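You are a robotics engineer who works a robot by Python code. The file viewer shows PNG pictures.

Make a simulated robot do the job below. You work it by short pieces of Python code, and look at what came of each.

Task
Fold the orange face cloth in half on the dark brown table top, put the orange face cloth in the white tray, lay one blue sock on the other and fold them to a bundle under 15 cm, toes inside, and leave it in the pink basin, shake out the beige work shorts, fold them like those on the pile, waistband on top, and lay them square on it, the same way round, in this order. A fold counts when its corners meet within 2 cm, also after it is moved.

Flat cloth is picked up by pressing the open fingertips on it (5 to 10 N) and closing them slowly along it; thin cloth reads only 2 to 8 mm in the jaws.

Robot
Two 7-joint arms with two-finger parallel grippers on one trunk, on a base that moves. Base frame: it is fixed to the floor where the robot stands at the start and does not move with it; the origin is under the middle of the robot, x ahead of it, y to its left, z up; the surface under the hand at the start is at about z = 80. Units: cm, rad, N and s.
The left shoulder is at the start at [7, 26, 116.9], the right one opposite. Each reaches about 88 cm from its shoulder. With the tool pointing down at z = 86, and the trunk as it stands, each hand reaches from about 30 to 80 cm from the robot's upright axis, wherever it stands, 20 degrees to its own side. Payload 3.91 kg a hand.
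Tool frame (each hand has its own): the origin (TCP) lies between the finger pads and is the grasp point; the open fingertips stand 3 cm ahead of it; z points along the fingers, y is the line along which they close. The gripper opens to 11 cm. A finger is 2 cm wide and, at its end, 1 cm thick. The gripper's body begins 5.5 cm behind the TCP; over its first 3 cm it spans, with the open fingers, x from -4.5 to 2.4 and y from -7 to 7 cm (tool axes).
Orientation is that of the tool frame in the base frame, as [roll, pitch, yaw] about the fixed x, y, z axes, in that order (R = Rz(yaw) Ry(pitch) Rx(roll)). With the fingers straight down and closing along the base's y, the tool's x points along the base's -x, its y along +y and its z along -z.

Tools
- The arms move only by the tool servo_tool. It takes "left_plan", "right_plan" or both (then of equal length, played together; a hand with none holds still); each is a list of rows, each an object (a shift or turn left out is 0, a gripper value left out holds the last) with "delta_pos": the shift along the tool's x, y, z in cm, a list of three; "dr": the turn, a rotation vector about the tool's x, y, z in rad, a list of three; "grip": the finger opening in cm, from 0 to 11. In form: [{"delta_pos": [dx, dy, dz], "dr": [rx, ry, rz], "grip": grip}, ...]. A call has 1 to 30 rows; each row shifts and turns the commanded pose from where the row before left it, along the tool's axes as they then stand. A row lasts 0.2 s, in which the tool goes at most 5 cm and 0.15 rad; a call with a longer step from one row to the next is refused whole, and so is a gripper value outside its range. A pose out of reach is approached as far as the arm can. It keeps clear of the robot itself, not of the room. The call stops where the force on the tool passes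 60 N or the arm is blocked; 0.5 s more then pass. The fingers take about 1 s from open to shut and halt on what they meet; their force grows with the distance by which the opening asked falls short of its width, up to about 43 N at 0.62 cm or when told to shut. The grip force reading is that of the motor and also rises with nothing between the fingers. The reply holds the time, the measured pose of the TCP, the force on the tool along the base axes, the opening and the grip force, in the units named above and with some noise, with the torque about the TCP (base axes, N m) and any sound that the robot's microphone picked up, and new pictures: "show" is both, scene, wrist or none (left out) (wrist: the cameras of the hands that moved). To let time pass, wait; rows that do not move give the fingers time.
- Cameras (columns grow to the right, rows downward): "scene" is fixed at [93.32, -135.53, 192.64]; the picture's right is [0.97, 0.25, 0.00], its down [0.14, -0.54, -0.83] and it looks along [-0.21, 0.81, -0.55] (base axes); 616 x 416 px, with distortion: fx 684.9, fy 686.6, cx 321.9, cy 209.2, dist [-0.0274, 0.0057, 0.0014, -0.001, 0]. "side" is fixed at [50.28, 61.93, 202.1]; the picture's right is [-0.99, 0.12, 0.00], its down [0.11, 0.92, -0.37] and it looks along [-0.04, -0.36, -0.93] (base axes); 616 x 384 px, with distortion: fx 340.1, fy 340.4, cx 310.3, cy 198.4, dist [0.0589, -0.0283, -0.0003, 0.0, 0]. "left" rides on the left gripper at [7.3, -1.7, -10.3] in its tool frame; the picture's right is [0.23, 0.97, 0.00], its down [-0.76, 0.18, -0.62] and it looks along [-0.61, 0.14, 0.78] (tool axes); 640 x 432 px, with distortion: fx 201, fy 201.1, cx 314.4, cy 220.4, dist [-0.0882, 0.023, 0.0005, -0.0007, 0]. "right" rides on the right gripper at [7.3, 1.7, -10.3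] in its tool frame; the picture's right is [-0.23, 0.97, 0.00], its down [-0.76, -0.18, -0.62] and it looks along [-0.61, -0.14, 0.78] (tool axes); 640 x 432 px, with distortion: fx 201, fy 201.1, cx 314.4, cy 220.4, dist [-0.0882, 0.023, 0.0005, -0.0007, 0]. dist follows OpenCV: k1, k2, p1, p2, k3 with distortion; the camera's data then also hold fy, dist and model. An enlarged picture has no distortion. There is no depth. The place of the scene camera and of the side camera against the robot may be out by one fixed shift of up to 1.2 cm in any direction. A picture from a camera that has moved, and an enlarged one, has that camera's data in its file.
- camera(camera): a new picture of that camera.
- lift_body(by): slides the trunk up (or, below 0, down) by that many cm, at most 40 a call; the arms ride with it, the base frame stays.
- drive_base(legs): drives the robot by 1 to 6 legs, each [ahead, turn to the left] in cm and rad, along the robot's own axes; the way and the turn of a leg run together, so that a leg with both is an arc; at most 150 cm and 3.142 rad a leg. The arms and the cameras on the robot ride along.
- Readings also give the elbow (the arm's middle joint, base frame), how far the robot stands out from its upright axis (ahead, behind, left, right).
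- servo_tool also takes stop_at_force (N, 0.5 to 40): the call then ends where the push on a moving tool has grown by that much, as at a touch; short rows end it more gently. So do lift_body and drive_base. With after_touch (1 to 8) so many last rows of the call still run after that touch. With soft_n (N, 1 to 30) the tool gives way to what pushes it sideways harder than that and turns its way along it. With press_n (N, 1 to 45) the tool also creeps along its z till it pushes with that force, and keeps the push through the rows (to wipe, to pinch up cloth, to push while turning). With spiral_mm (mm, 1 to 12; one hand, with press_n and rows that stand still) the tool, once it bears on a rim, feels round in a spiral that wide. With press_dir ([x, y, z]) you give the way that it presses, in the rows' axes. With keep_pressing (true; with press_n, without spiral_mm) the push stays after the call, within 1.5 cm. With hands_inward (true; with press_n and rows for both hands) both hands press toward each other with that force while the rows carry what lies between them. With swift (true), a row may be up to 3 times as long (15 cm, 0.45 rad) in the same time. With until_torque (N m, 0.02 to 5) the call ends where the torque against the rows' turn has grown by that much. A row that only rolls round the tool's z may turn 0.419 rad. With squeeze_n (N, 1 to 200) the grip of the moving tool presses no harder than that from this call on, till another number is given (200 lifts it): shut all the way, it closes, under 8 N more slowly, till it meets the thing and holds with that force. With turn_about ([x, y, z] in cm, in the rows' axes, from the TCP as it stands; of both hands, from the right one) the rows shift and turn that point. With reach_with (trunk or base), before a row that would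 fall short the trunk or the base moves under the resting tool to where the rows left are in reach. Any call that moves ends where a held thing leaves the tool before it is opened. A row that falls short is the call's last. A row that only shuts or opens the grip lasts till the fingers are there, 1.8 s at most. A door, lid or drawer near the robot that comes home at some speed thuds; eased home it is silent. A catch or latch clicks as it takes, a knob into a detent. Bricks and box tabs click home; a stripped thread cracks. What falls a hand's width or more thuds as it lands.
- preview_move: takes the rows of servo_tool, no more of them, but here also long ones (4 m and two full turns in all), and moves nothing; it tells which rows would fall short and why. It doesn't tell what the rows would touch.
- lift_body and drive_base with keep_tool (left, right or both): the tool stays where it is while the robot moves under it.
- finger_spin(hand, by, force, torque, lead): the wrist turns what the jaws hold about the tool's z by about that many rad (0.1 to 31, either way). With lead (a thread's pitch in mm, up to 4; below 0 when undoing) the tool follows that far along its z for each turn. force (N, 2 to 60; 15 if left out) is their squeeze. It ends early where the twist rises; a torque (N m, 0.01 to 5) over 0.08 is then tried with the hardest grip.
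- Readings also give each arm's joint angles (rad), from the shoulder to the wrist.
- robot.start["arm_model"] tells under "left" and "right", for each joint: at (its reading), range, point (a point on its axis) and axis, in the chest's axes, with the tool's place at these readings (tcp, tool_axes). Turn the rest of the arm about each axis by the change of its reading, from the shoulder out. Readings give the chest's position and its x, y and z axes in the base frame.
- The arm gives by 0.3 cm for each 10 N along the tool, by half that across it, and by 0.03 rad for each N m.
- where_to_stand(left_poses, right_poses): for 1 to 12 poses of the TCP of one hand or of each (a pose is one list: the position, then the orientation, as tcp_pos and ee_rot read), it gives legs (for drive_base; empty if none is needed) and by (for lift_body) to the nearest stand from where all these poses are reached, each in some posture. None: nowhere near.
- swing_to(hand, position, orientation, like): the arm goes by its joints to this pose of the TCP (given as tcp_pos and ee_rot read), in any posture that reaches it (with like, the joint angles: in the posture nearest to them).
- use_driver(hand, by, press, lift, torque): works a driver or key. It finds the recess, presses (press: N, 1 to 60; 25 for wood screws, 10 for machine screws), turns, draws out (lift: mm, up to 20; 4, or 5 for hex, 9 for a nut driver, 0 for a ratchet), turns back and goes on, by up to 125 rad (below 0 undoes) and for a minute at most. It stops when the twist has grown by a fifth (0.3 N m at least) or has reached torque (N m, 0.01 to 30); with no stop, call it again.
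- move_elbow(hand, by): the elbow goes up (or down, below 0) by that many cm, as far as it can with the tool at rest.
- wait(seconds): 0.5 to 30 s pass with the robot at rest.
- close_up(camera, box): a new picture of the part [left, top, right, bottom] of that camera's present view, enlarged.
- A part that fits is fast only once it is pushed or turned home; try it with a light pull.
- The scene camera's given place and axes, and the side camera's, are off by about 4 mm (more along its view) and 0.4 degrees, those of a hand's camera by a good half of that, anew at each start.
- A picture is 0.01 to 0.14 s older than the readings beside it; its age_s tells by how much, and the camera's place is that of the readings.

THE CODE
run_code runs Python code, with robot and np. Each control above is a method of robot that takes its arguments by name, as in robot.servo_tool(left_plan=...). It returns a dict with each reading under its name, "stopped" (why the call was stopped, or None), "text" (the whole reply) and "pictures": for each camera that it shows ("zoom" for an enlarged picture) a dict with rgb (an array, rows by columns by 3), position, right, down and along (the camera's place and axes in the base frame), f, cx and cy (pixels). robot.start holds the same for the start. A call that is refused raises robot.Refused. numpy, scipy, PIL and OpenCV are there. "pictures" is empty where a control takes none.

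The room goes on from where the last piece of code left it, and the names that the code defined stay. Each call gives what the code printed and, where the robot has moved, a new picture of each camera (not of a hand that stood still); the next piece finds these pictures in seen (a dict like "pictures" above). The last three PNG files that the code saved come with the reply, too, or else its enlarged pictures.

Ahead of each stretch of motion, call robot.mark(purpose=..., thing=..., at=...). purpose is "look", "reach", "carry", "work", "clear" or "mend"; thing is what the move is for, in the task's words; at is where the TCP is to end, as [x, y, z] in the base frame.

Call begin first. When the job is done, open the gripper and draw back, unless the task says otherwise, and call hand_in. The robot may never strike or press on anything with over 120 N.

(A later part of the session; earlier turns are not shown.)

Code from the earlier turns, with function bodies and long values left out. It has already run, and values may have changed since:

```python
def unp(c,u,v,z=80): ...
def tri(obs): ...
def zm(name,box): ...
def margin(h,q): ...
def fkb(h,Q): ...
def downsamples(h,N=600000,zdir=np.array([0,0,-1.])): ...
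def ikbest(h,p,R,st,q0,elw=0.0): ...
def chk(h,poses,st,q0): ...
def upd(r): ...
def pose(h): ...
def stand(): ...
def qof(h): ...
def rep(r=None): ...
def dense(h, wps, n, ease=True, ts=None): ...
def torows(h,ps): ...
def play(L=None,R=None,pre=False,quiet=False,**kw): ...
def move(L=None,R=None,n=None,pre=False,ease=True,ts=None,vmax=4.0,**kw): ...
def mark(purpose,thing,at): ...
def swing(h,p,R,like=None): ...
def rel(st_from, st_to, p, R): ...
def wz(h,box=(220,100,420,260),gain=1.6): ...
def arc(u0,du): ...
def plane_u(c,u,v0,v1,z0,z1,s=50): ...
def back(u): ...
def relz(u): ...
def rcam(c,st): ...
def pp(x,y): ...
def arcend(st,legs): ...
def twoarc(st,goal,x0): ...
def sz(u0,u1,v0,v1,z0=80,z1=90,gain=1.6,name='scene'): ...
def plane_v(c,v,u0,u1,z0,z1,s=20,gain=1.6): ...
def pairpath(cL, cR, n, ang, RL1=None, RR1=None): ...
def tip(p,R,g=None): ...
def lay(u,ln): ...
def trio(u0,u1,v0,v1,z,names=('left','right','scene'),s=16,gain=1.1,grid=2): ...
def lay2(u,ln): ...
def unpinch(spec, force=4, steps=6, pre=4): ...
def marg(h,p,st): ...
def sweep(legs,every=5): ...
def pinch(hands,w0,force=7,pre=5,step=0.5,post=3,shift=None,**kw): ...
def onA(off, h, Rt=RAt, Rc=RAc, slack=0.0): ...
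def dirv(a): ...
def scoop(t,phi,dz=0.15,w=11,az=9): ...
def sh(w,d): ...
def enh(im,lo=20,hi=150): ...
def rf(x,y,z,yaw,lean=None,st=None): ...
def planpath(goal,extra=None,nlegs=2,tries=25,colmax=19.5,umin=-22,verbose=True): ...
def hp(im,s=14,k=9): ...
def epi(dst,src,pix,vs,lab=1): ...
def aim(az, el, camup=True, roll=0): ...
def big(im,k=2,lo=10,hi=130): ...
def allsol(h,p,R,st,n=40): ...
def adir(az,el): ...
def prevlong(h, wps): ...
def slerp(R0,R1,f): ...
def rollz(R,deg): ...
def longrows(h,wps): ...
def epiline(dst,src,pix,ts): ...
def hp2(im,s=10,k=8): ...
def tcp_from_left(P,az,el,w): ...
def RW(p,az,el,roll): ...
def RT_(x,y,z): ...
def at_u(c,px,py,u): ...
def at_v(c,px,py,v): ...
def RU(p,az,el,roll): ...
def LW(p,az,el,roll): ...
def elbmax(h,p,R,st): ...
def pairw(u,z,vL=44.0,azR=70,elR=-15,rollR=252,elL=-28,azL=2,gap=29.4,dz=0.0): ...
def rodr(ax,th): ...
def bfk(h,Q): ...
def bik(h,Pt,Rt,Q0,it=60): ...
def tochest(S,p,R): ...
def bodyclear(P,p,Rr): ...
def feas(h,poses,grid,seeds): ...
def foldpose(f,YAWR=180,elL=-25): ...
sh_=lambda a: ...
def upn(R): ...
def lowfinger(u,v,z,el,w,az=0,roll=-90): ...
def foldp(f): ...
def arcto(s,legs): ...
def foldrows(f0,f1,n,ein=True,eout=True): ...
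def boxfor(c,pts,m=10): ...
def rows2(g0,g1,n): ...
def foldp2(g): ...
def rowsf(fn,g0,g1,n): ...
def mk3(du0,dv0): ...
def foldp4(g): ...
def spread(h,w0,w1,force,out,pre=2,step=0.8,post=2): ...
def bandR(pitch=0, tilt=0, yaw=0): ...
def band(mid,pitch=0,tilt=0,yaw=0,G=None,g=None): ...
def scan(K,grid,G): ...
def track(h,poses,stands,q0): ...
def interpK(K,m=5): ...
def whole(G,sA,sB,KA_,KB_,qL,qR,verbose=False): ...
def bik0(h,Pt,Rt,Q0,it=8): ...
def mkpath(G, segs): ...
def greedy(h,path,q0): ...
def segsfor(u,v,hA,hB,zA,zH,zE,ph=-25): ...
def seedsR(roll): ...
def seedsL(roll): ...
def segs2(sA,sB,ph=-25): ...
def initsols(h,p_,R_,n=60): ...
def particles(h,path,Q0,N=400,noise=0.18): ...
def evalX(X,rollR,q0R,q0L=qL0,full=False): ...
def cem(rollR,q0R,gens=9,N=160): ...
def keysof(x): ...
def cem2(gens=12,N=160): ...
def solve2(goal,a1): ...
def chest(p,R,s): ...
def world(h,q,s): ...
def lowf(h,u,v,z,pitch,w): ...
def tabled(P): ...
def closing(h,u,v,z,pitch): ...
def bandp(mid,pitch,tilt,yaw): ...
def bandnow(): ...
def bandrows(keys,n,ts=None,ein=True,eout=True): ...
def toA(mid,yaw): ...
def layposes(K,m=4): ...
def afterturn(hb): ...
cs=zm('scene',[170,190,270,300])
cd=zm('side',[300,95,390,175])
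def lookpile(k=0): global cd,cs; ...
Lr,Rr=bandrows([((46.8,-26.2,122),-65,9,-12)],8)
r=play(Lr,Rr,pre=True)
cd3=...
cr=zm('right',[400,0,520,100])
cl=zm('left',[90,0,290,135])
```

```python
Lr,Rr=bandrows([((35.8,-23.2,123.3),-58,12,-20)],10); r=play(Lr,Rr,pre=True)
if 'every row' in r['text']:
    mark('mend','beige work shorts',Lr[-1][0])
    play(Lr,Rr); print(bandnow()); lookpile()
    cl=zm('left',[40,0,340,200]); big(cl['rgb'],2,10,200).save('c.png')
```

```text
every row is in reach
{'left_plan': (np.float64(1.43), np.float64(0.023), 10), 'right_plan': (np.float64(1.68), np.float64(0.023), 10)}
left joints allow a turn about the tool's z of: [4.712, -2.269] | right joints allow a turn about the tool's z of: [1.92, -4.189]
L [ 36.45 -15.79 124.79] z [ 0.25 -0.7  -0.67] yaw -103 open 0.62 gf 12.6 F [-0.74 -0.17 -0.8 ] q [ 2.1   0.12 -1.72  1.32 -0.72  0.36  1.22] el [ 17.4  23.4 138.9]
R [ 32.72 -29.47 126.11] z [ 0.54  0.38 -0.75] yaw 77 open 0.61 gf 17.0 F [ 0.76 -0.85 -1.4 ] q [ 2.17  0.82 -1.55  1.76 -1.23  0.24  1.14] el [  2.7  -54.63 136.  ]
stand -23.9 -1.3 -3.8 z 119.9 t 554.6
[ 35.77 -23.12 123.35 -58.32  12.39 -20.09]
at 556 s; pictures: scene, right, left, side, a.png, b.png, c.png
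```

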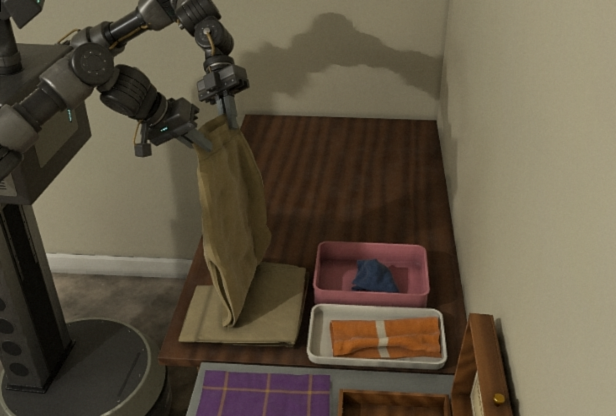

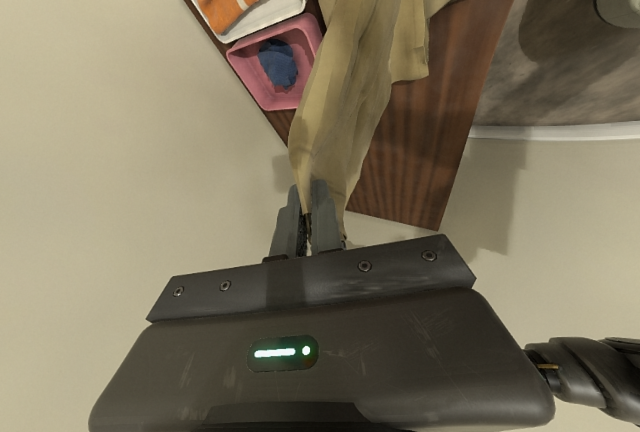

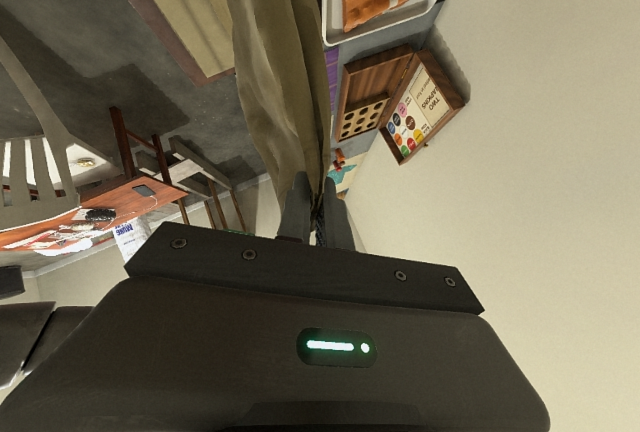

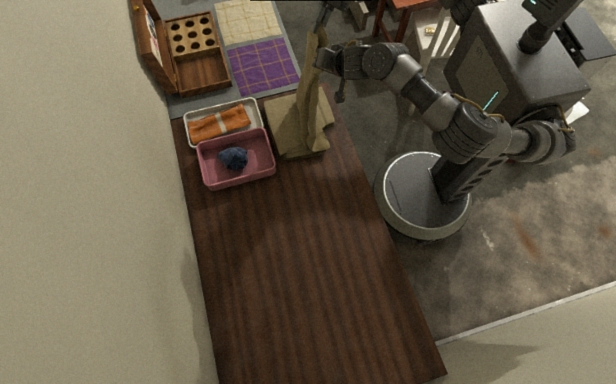

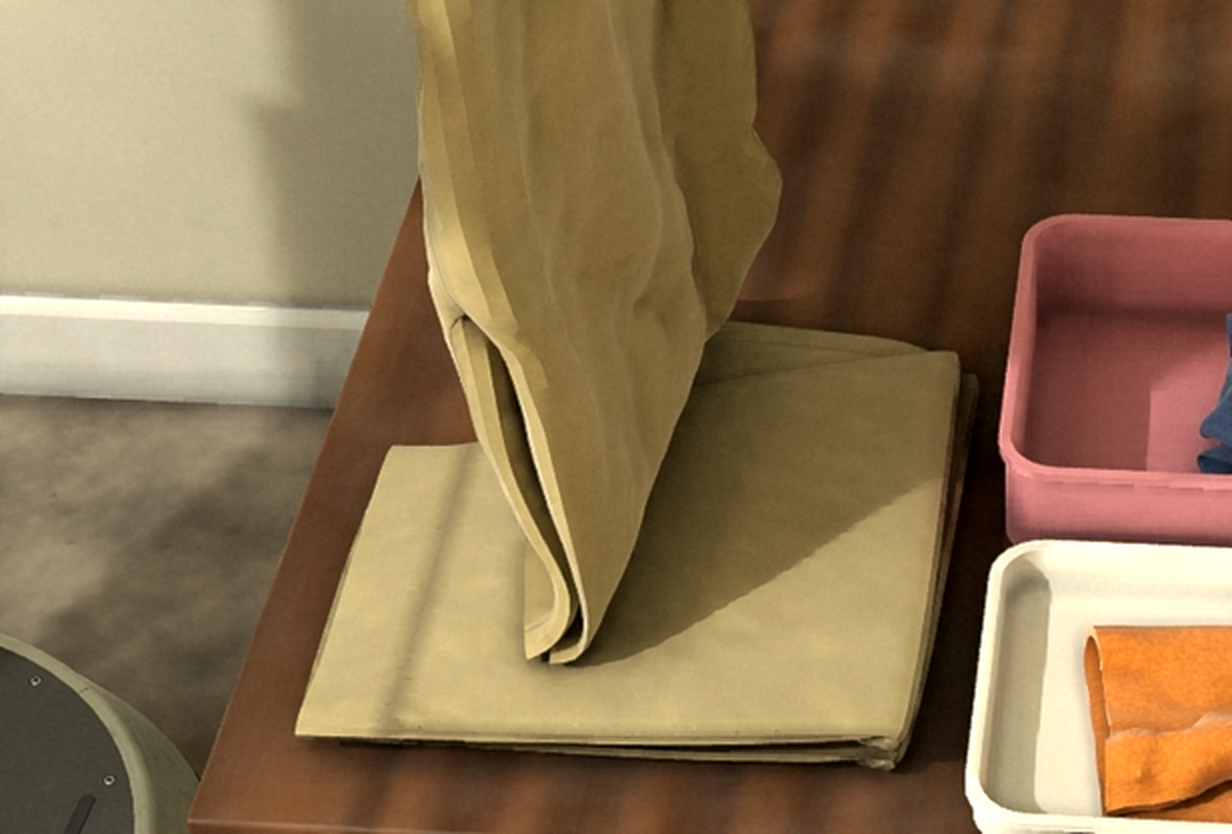

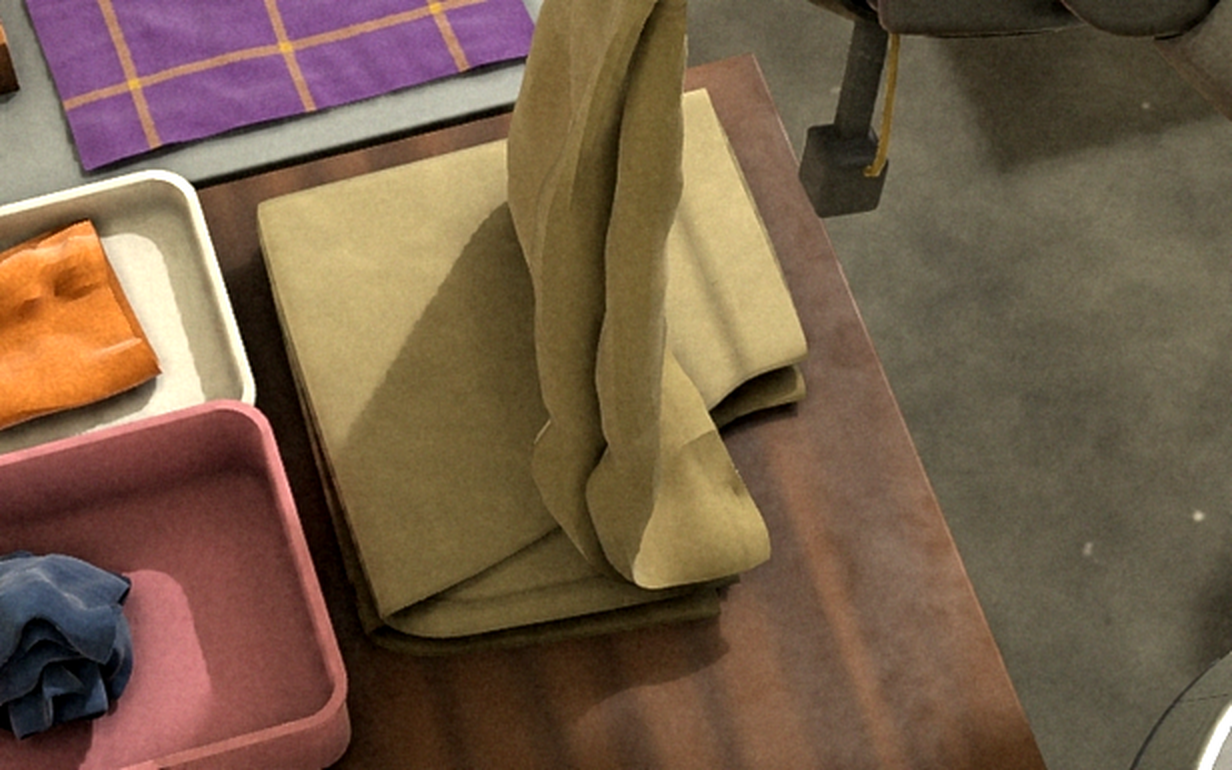

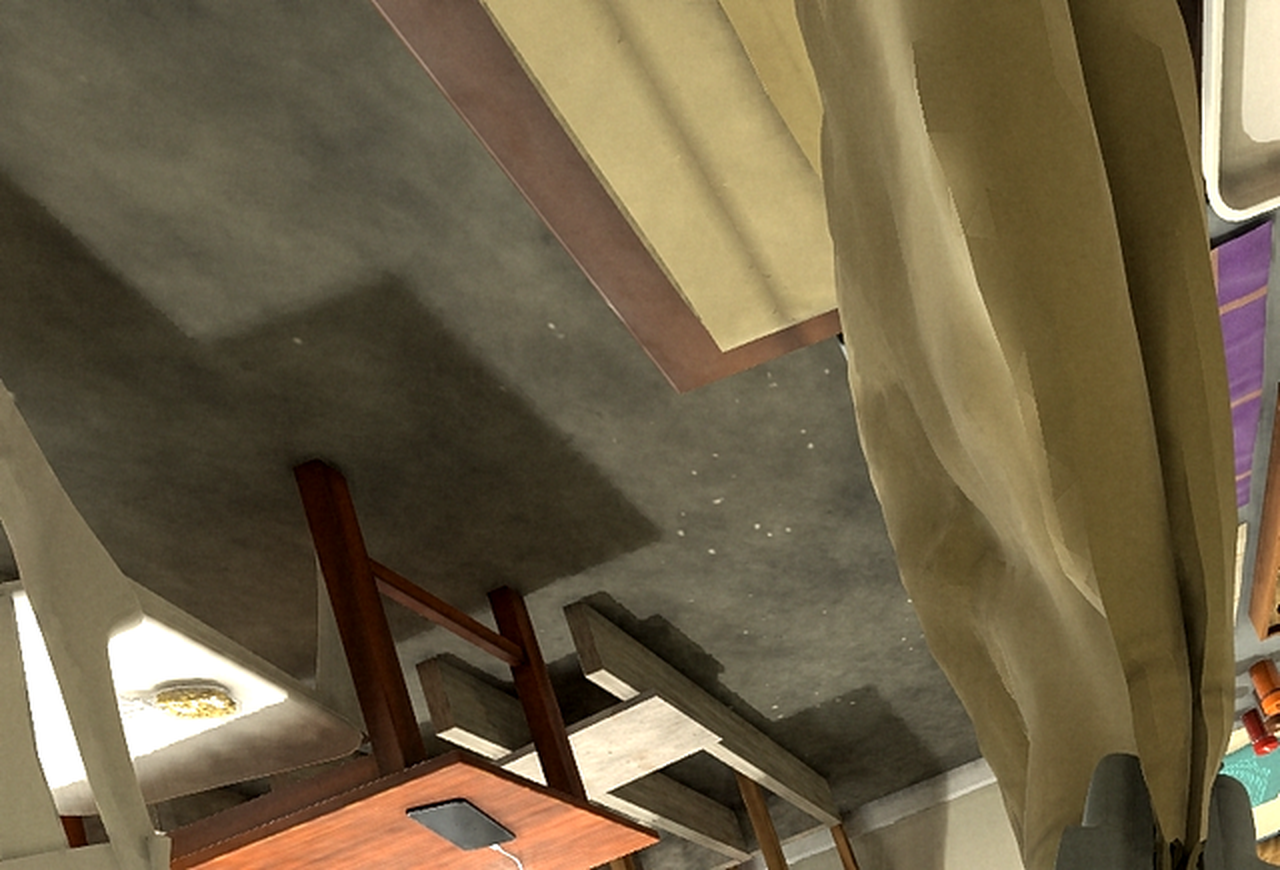

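```python
Lr,Rr=bandrows([((36.3,-21.9,125.1),-58,14.4,-20)],5); r=play(Lr,Rr,pre=True)
if 'every row' in r['text']:
    mark('mend','beige work shorts',Lr[-1][0])
    play(Lr,Rr); print(bandnow()); lookpile()
```

```text
every row is in reach
{'left_plan': (np.float64(0.48), np.float64(0.008), 5), 'right_plan': (np.float64(0.58), np.float64(0.018), 5)}
left joints allow a turn about the tool's z of: [4.712, -2.269] | right joints allow a turn about the tool's z of: [1.92, -4.363]
L [ 36.84 -14.55 126.34] z [ 0.25 -0.72 -0.65] yaw -102 open 0.62 gf 12.4 F [-0.9  -0.44 -0.9 ] q [ 2.11  0.15 -1.71  1.33 -0.71  0.37  1.22] el [ 17.27  24.85 139.1 ]
R [ 33.35 -28.11 128.07] z [ 0.54  0.34 -0.77] yaw 79 open 0.61 gf 16.2 F [ 0.52 -0.5  -1.2 ] q [ 2.26  0.73 -1.64  1.69 -1.24  0.29  1.14] el [  3.06 -52.15 139.  ]
stand -23.9 -1.3 -3.8 z 119.9 t 557.0
[ 36.29 -21.88 125.12 -57.72  14.09 -20.2 ]
at 558 s; pictures: scene, right, left, side, a.png, b.png
```

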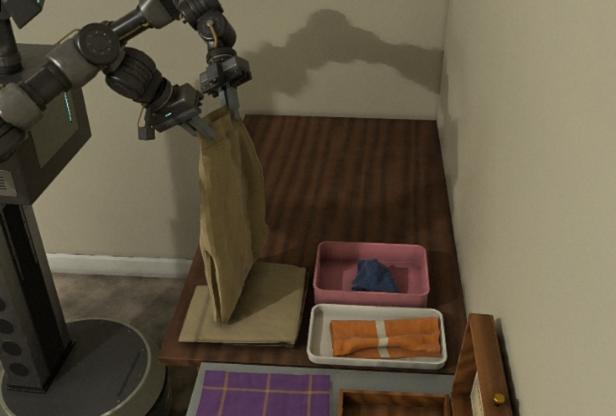

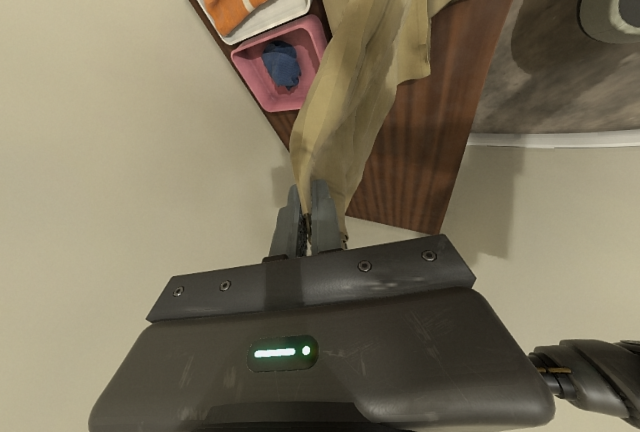

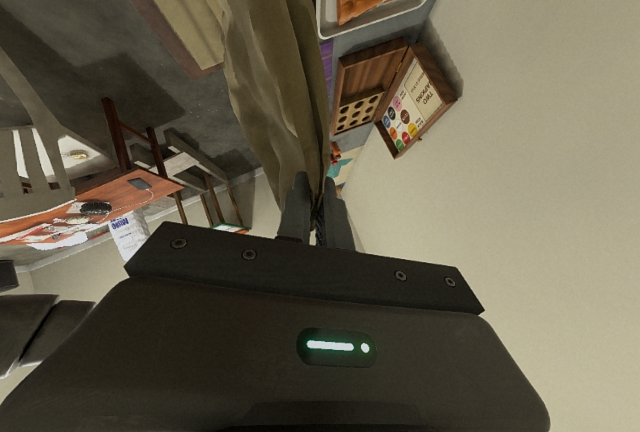

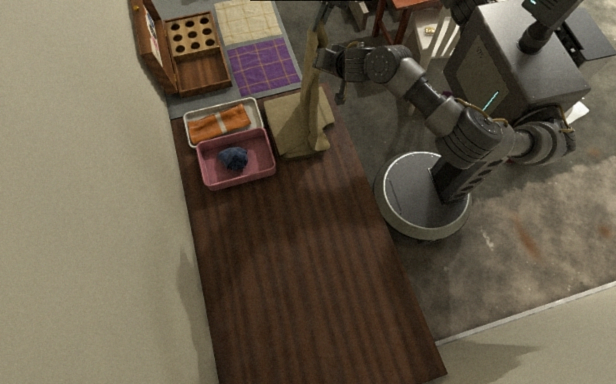

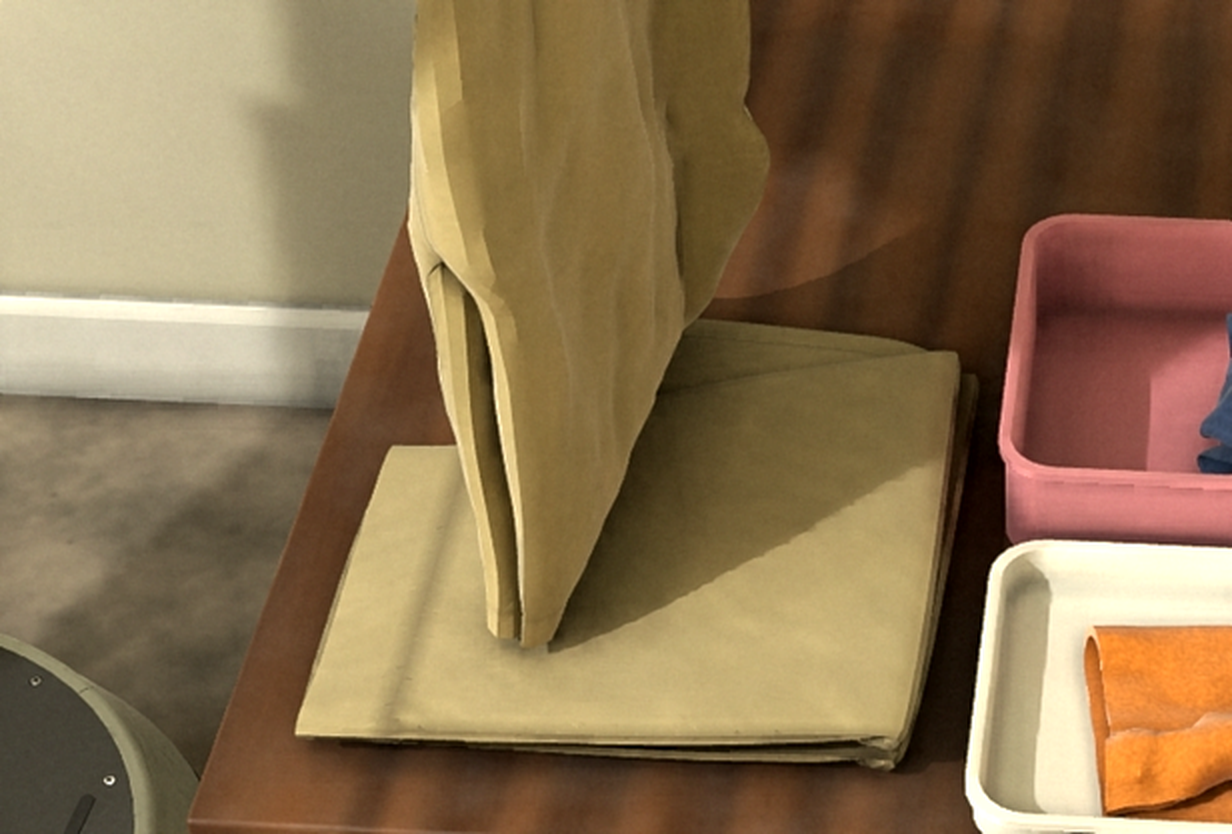

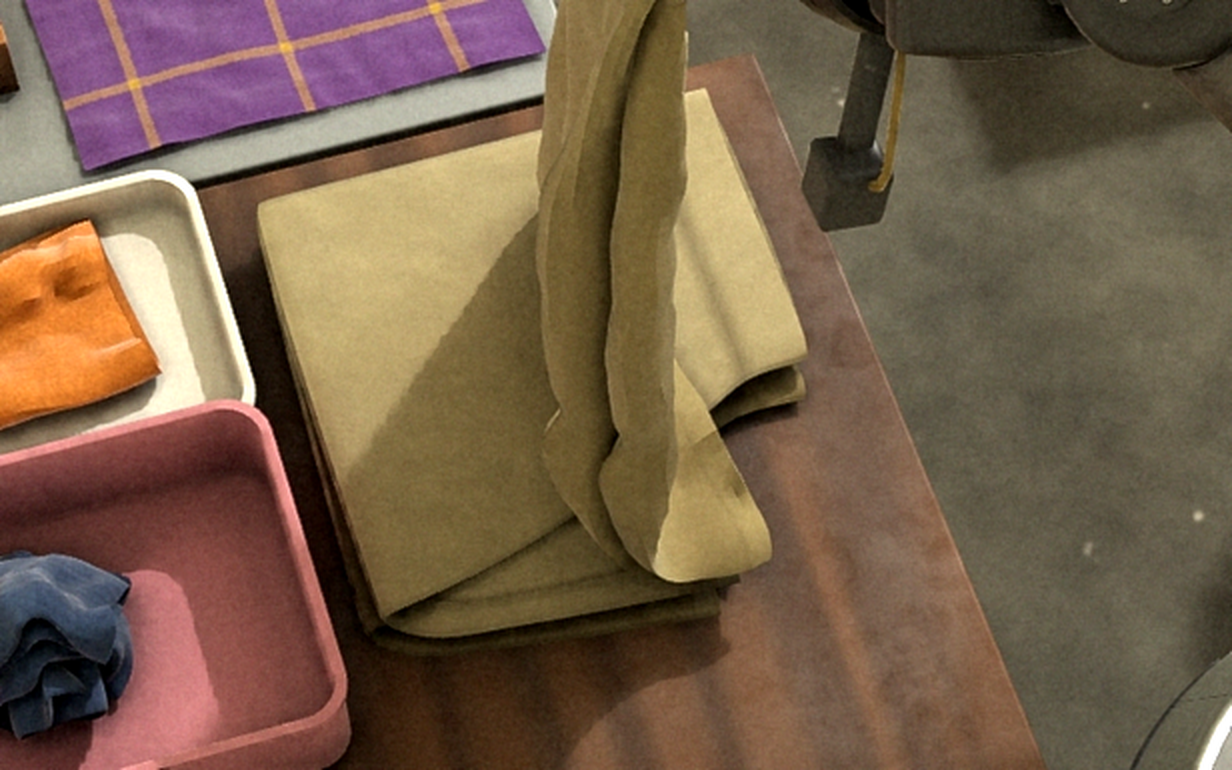

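```python
print(at_v(cs,498,638,-37.3),at_v(cs,535,648,-37.3))
Lr,Rr=bandrows([((33.6,-22.2,125.1),-56,14,-23),((33.8,-23,123.6),-56,13,-22),((38.5,-24.4,122.0),-55,12,-18),((42,-26.2,118.6),-52,9.5,-14)],18,ts=[4,4,5,5]); r=play(Lr,Rr,pre=True)
if 'every row' in r['text']:
    mark('work','beige work shorts',Lr[-1][0])
    play(Lr,Rr); print(bandnow()); lookpile()
    cl=zm('left',[40,0,340,200]); big(cl['rgb'],2,10,200).save('c.png')
```

```text
[ 35.02 -37.3   83.78] [ 36.6  -37.3   83.29]
every row is in reach
{'left_plan': (np.float64(1.37), np.float64(0.026), 18), 'right_plan': (np.float64(1.66), np.float64(0.026), 18)}
left joints allow a turn about the tool's z of: [4.712, -2.618] | right joints allow a turn about the tool's z of: [2.269, -4.014]
L [ 41.54 -18.98 120.12] z [ 0.41 -0.65 -0.64] yaw -96 open 0.62 gf 13.2 F [-0.76 -0.26 -0.2 ] q [ 2.01 -0.01 -1.77  1.19 -0.69  0.16  1.18] el [ 18.67  18.79 135.7 ]
R [ 39.49 -32.91 120.97] z [ 0.57  0.45 -0.69] yaw 83 open 0.61 gf 16.7 F [ 0.72 -1.05 -1.1 ] q [ 2.05  0.85 -1.68  1.58 -0.98  0.25  0.8 ] el [  3.96 -55.47 132.3 ]
stand -23.9 -1.3 -3.8 z 120.0 t 561.7
[ 41.98 -26.24 118.59 -52.29   9.77 -13.84]
at 563 s; pictures: scene, right, left, side, a.png, b.png, c.png
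```

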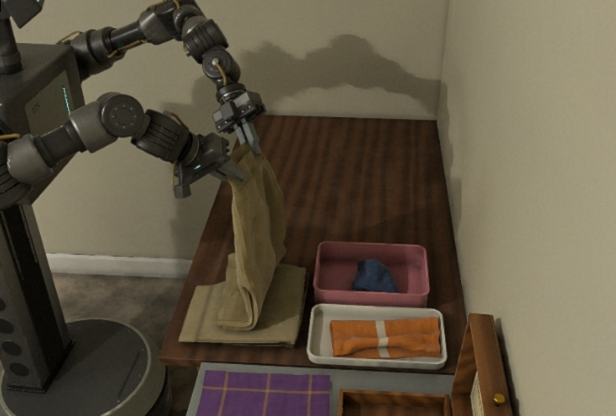

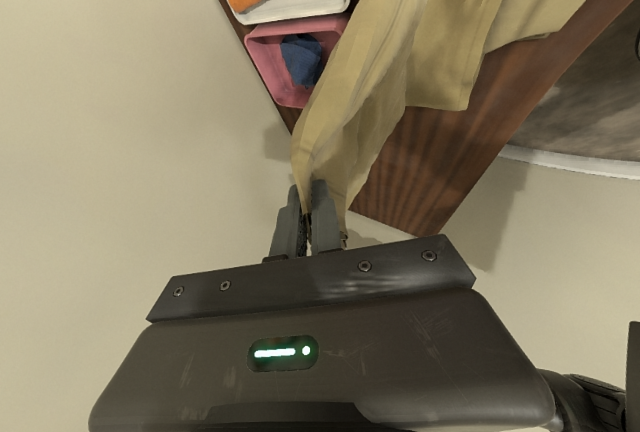

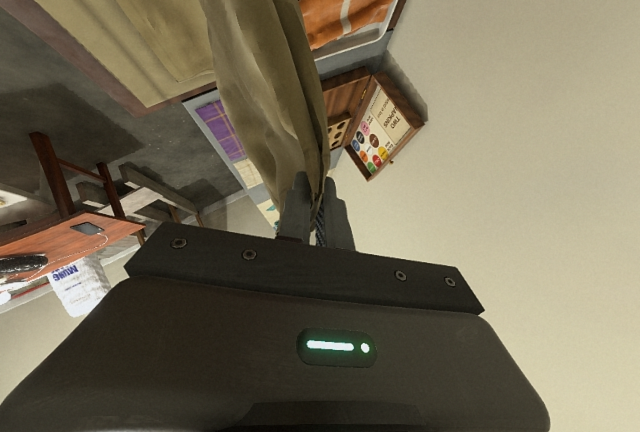

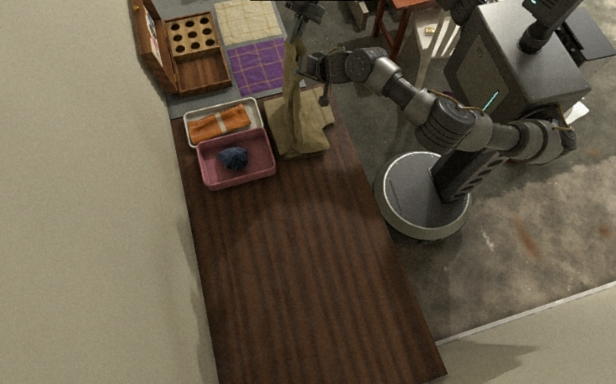

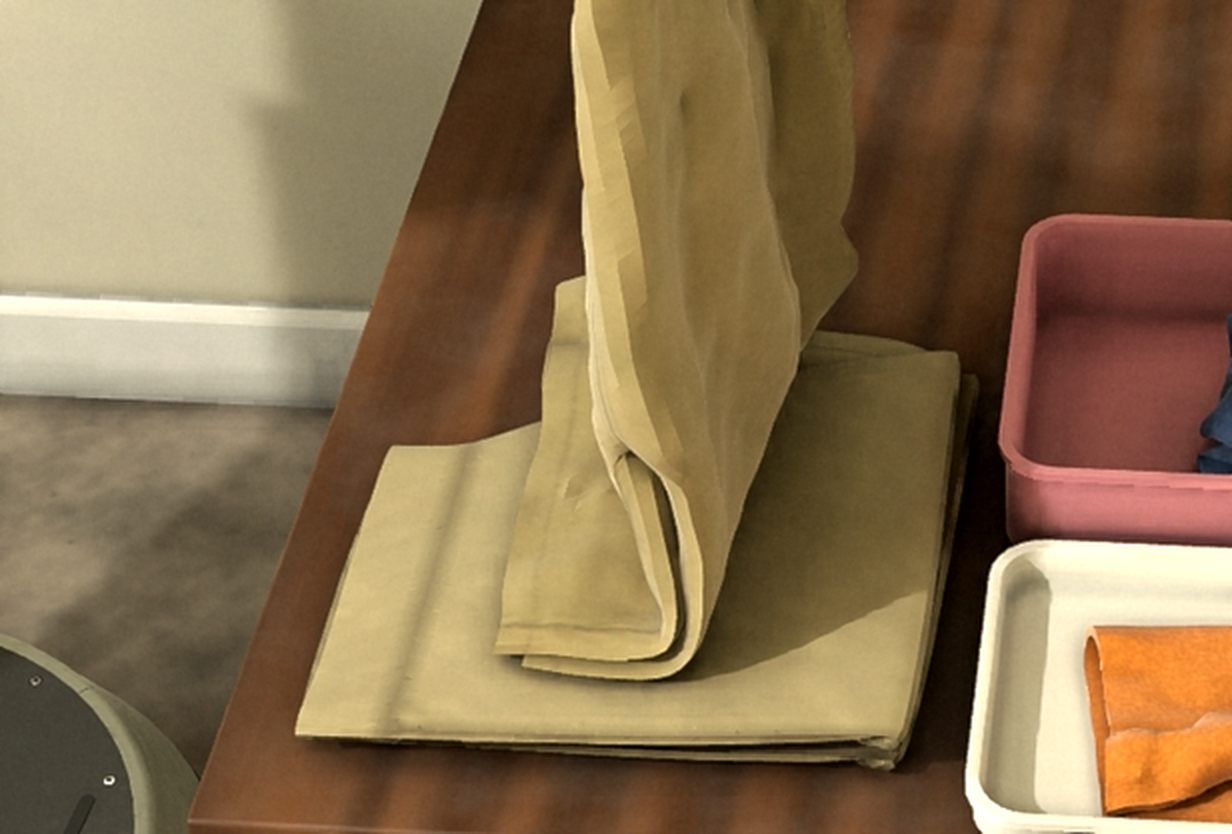

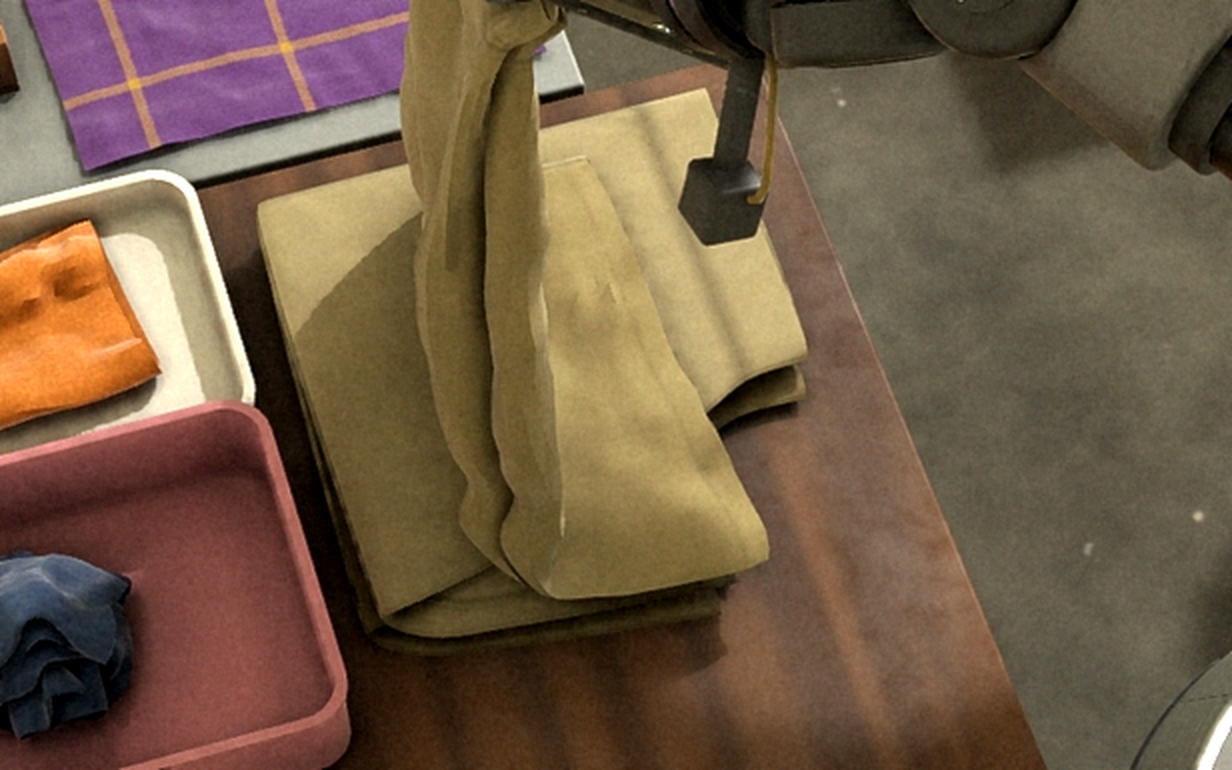

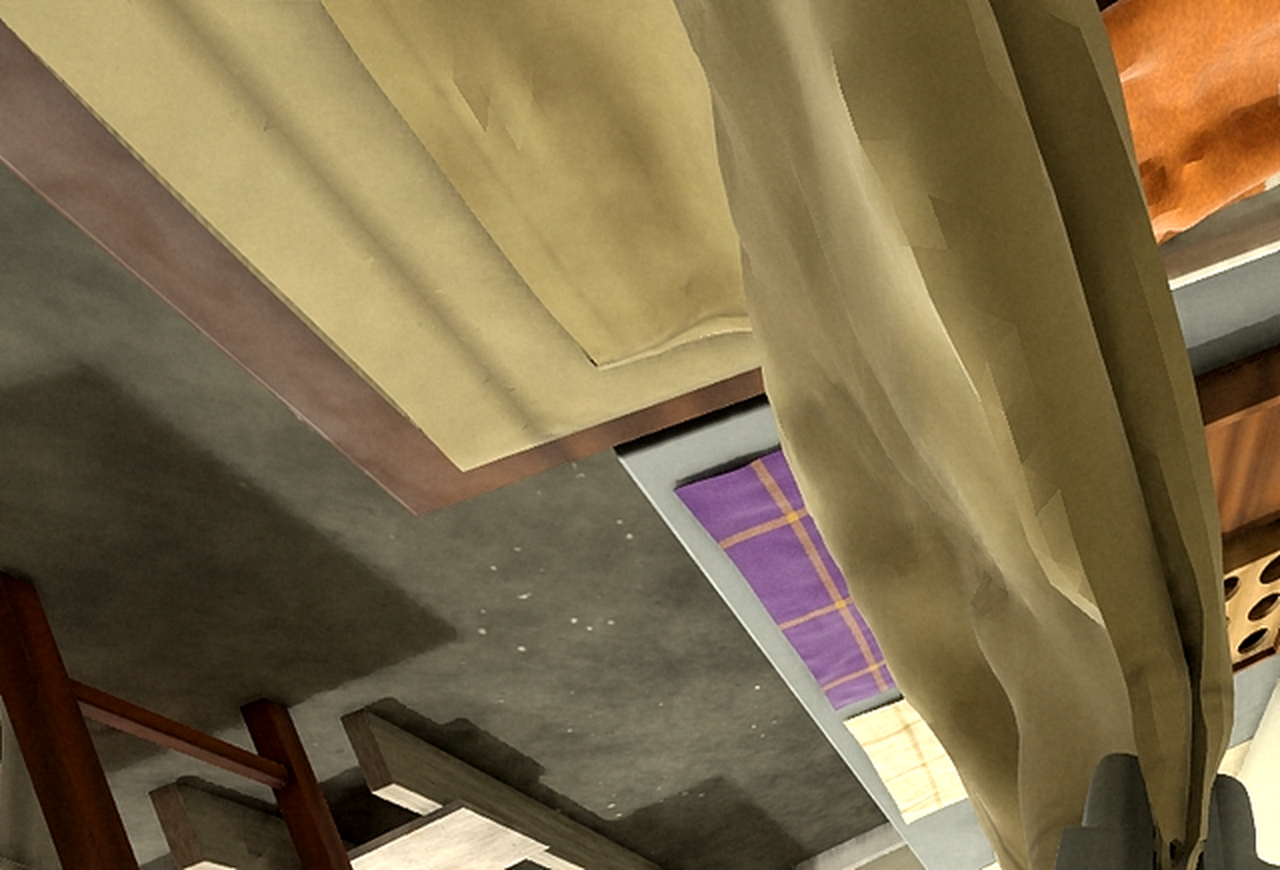

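```python
print(bandnow(), stand())
lookpile()
```

```text
[ 41.98 -26.24 118.59 -52.29   9.77 -13.84] (np.float64(-23.892571998689007), np.float64(-1.2767158209492377), np.float64(-0.06700490071139895), 120.05)
at 563 s; pictures: a.png, b.png
```

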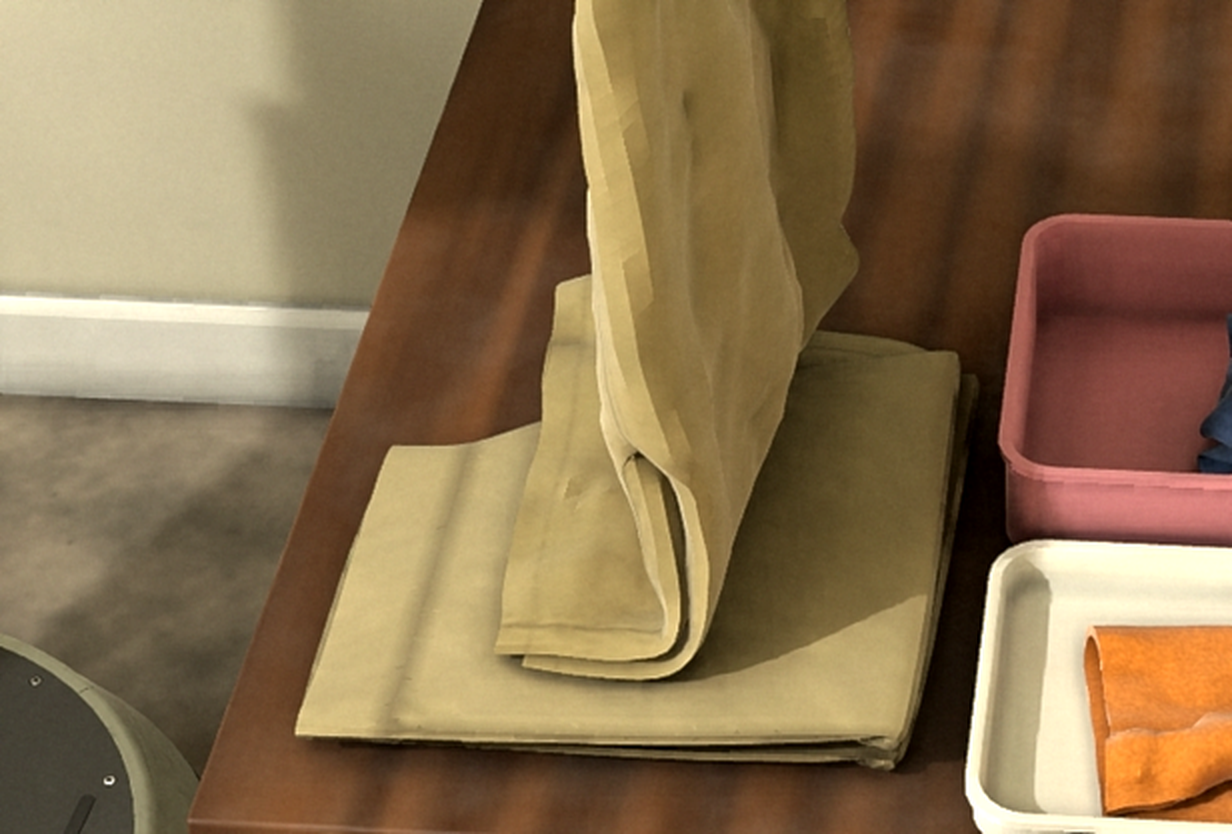

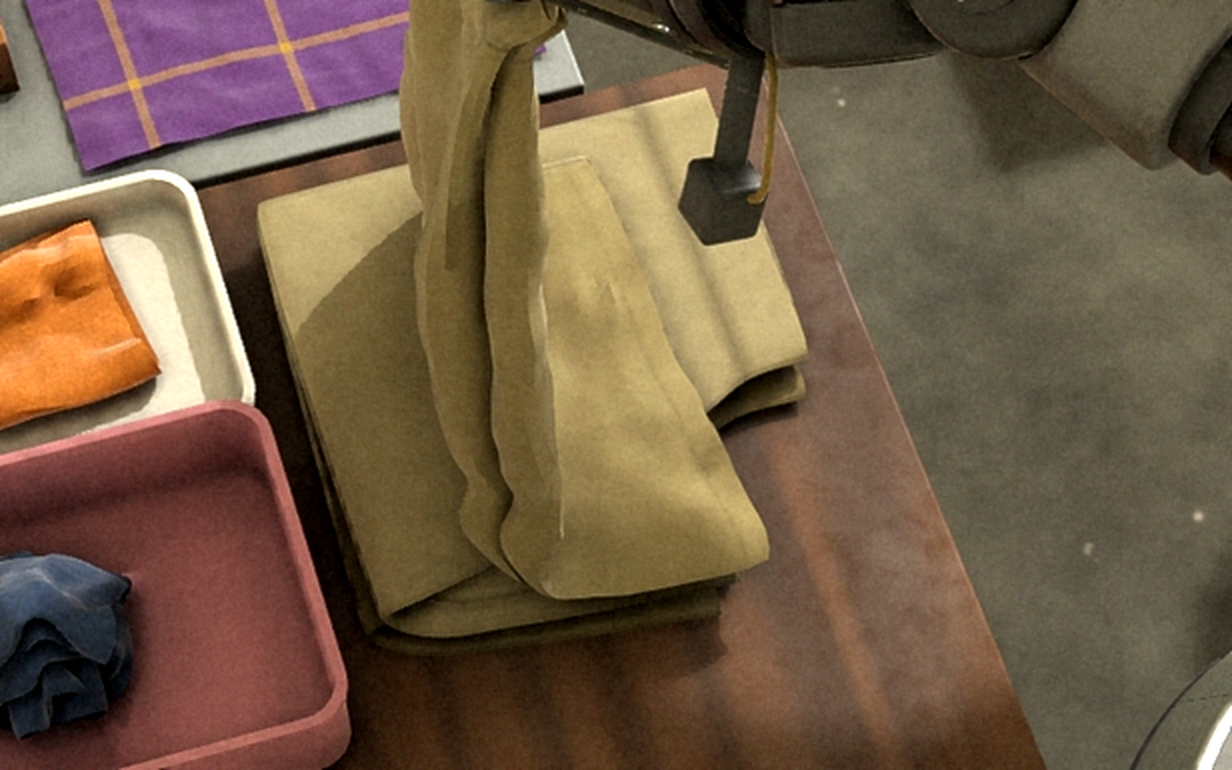

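```python
Lr,Rr=bandrows([((45.8,-29.1,113.3),-45,4.5,-7)],8)
r=play(Lr,Rr,pre=True)
if 'every row' in r['text']:
    mark('work','beige work shorts',Lr[-1][0]); play(Lr,Rr); lookpile()
print(bandnow())
```

```text
every row is in reach
{'left_plan': (np.float64(1.03), np.float64(0.033), 8), 'right_plan': (np.float64(1.32), np.float64(0.033), 8)}
left joints allow a turn about the tool's z of: [1.92, -3.142] | right joints allow a turn about the tool's z of: [2.793, -3.84]
L [ 44.09 -22.12 115.09] z [ 0.58 -0.54 -0.61] yaw -93 open 0.62 gf 12.5 F [-0.57 -0.3   0.1 ] q [ 1.95 -0.15 -1.86  1.09 -0.69 -0.07  1.18] el [ 18.47  13.33 132.9 ]
R [ 44.04 -36.18 114.91] z [ 0.59  0.57 -0.57] yaw 88 open 0.61 gf 16.4 F [ 0.95 -0.89 -0.8 ] q [ 1.84  0.89 -1.68  1.42 -0.72  0.35  0.48] el [  4.76 -56.64 126.7 ]
stand -23.9 -1.3 -3.8 z 120.0 t 565.0
[ 45.82 -29.1  113.27 -44.88   4.2   -7.34]
at 565 s; pictures: scene, right, left, side, a.png, b.png
```

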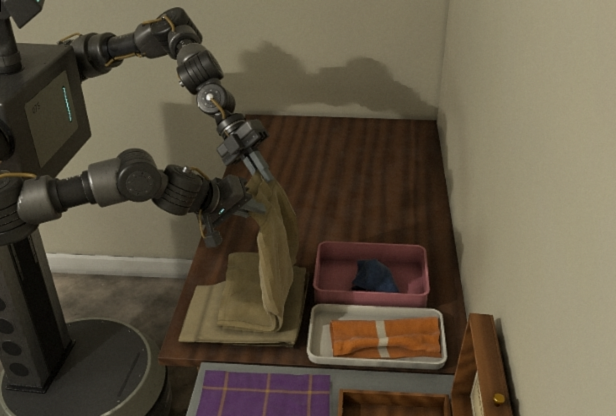

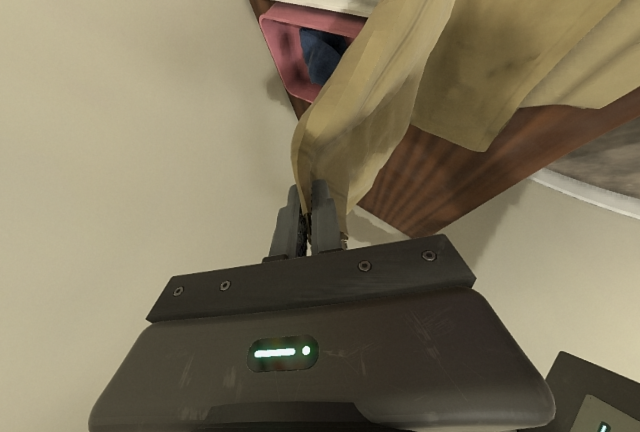

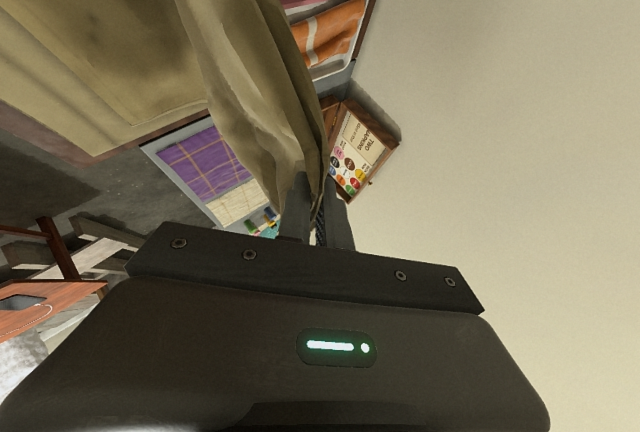

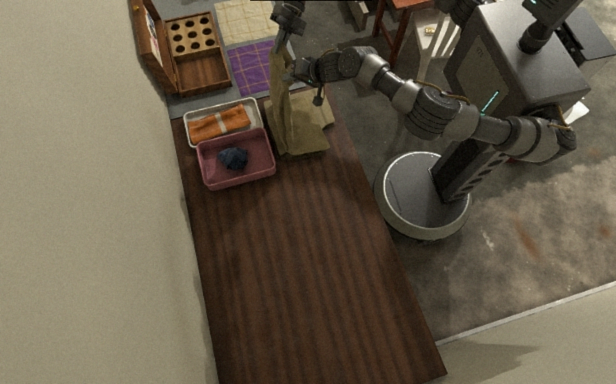

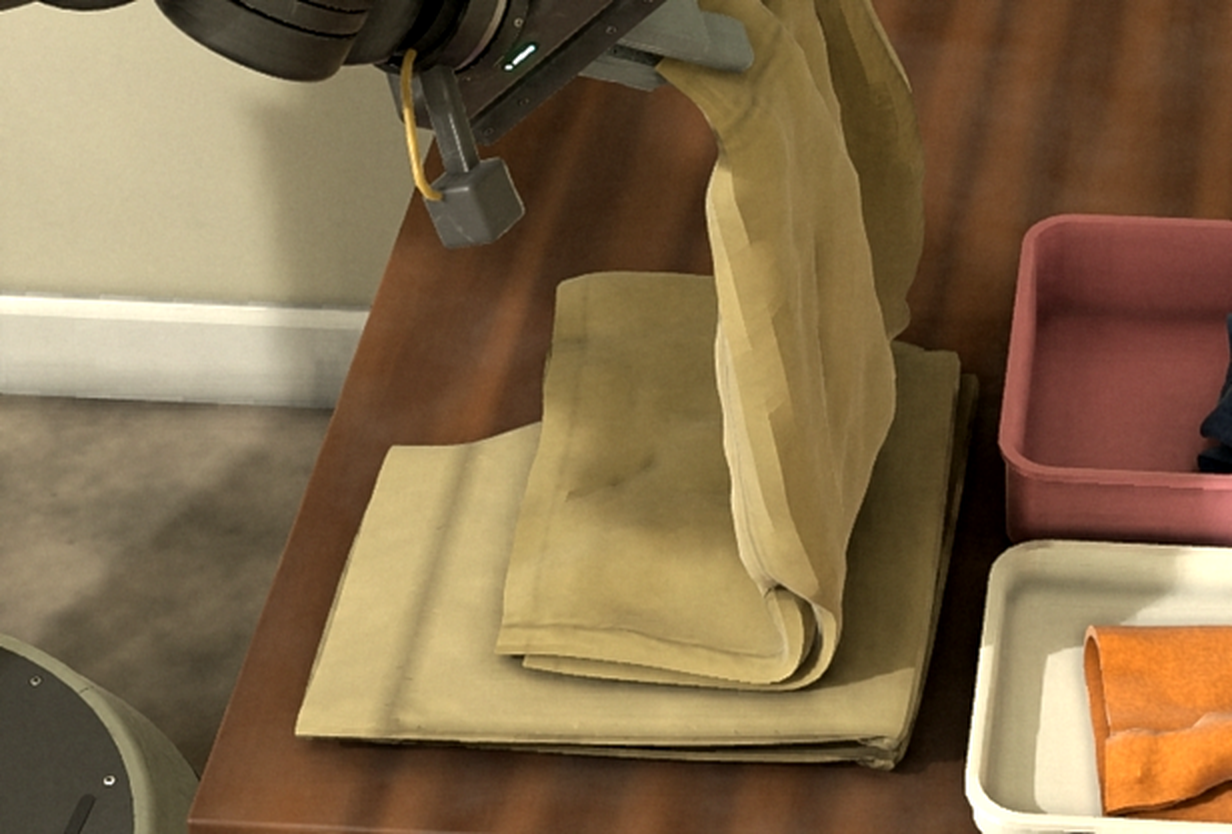

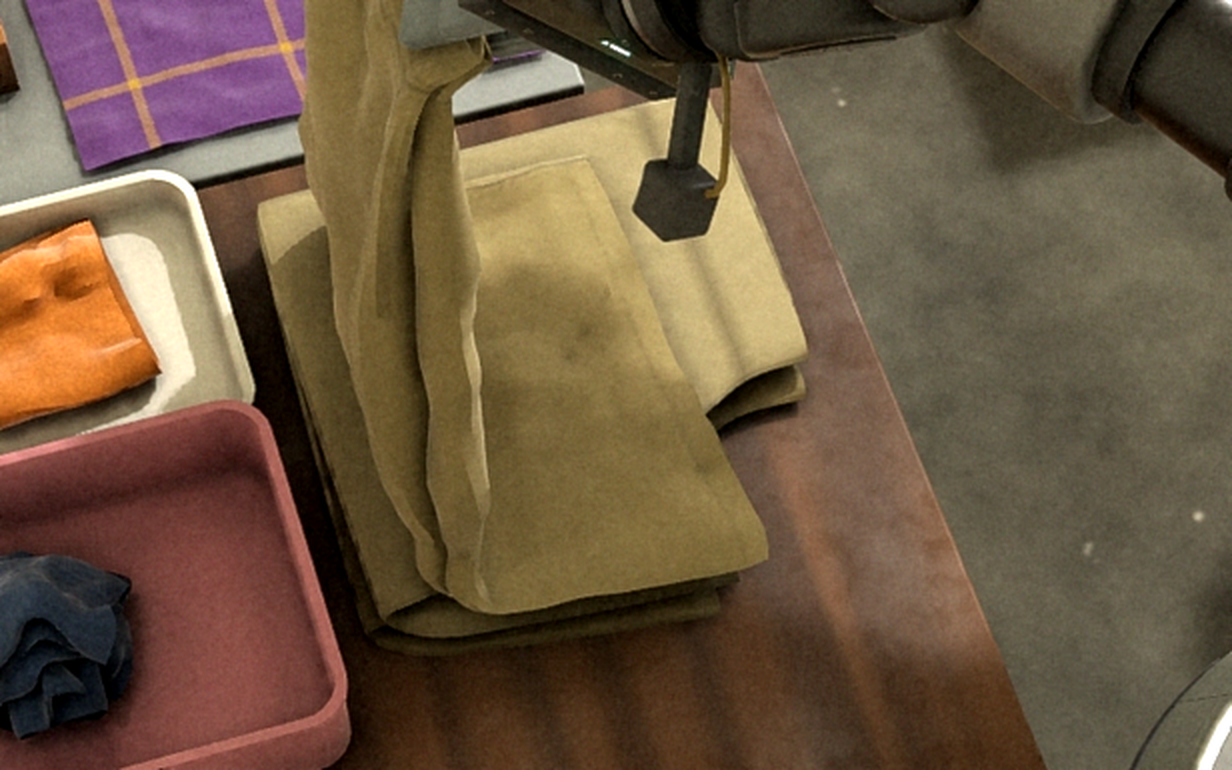

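```python
print('inner hem top', tri([(cs,497/2,654/2),(cd,588/2,157/2)]))
print('outer hem top', tri([(cs,560/2,283/2),(cd,768/2,555/2)]))
print('crease bend', at_v(cs,835,650,-39.5), at_v(cs,790,690,-39.5))
print('side bend', unp(cd,480/2,612/2,84), unp(cd,417/2,570/2,85))
cr=zm('right',[380,60,560,200]); big(cr['rgb'],2,10,190).save('a.png')
c2=zm('side',[280,115,335,165]); big(c2['rgb'],2,10,150).save('b.png')
```

```text
inner hem top (array([ 34.83, -37.94,  83.5 ]), [np.float64(0.24366604040351503), np.float64(0.24366604040353076)])
outer hem top (array([ 32.95, -11.68,  83.22]), [np.float64(0.005211562458089959), np.float64(0.0052115624580892726)])
crease bend [ 50.09 -39.5   86.17] [ 48.07 -39.5   83.71]
side bend [ 48.07 -12.45  84.  ] [ 50.55 -15.15  85.  ]
at 565 s; pictures: a.png, b.png
```

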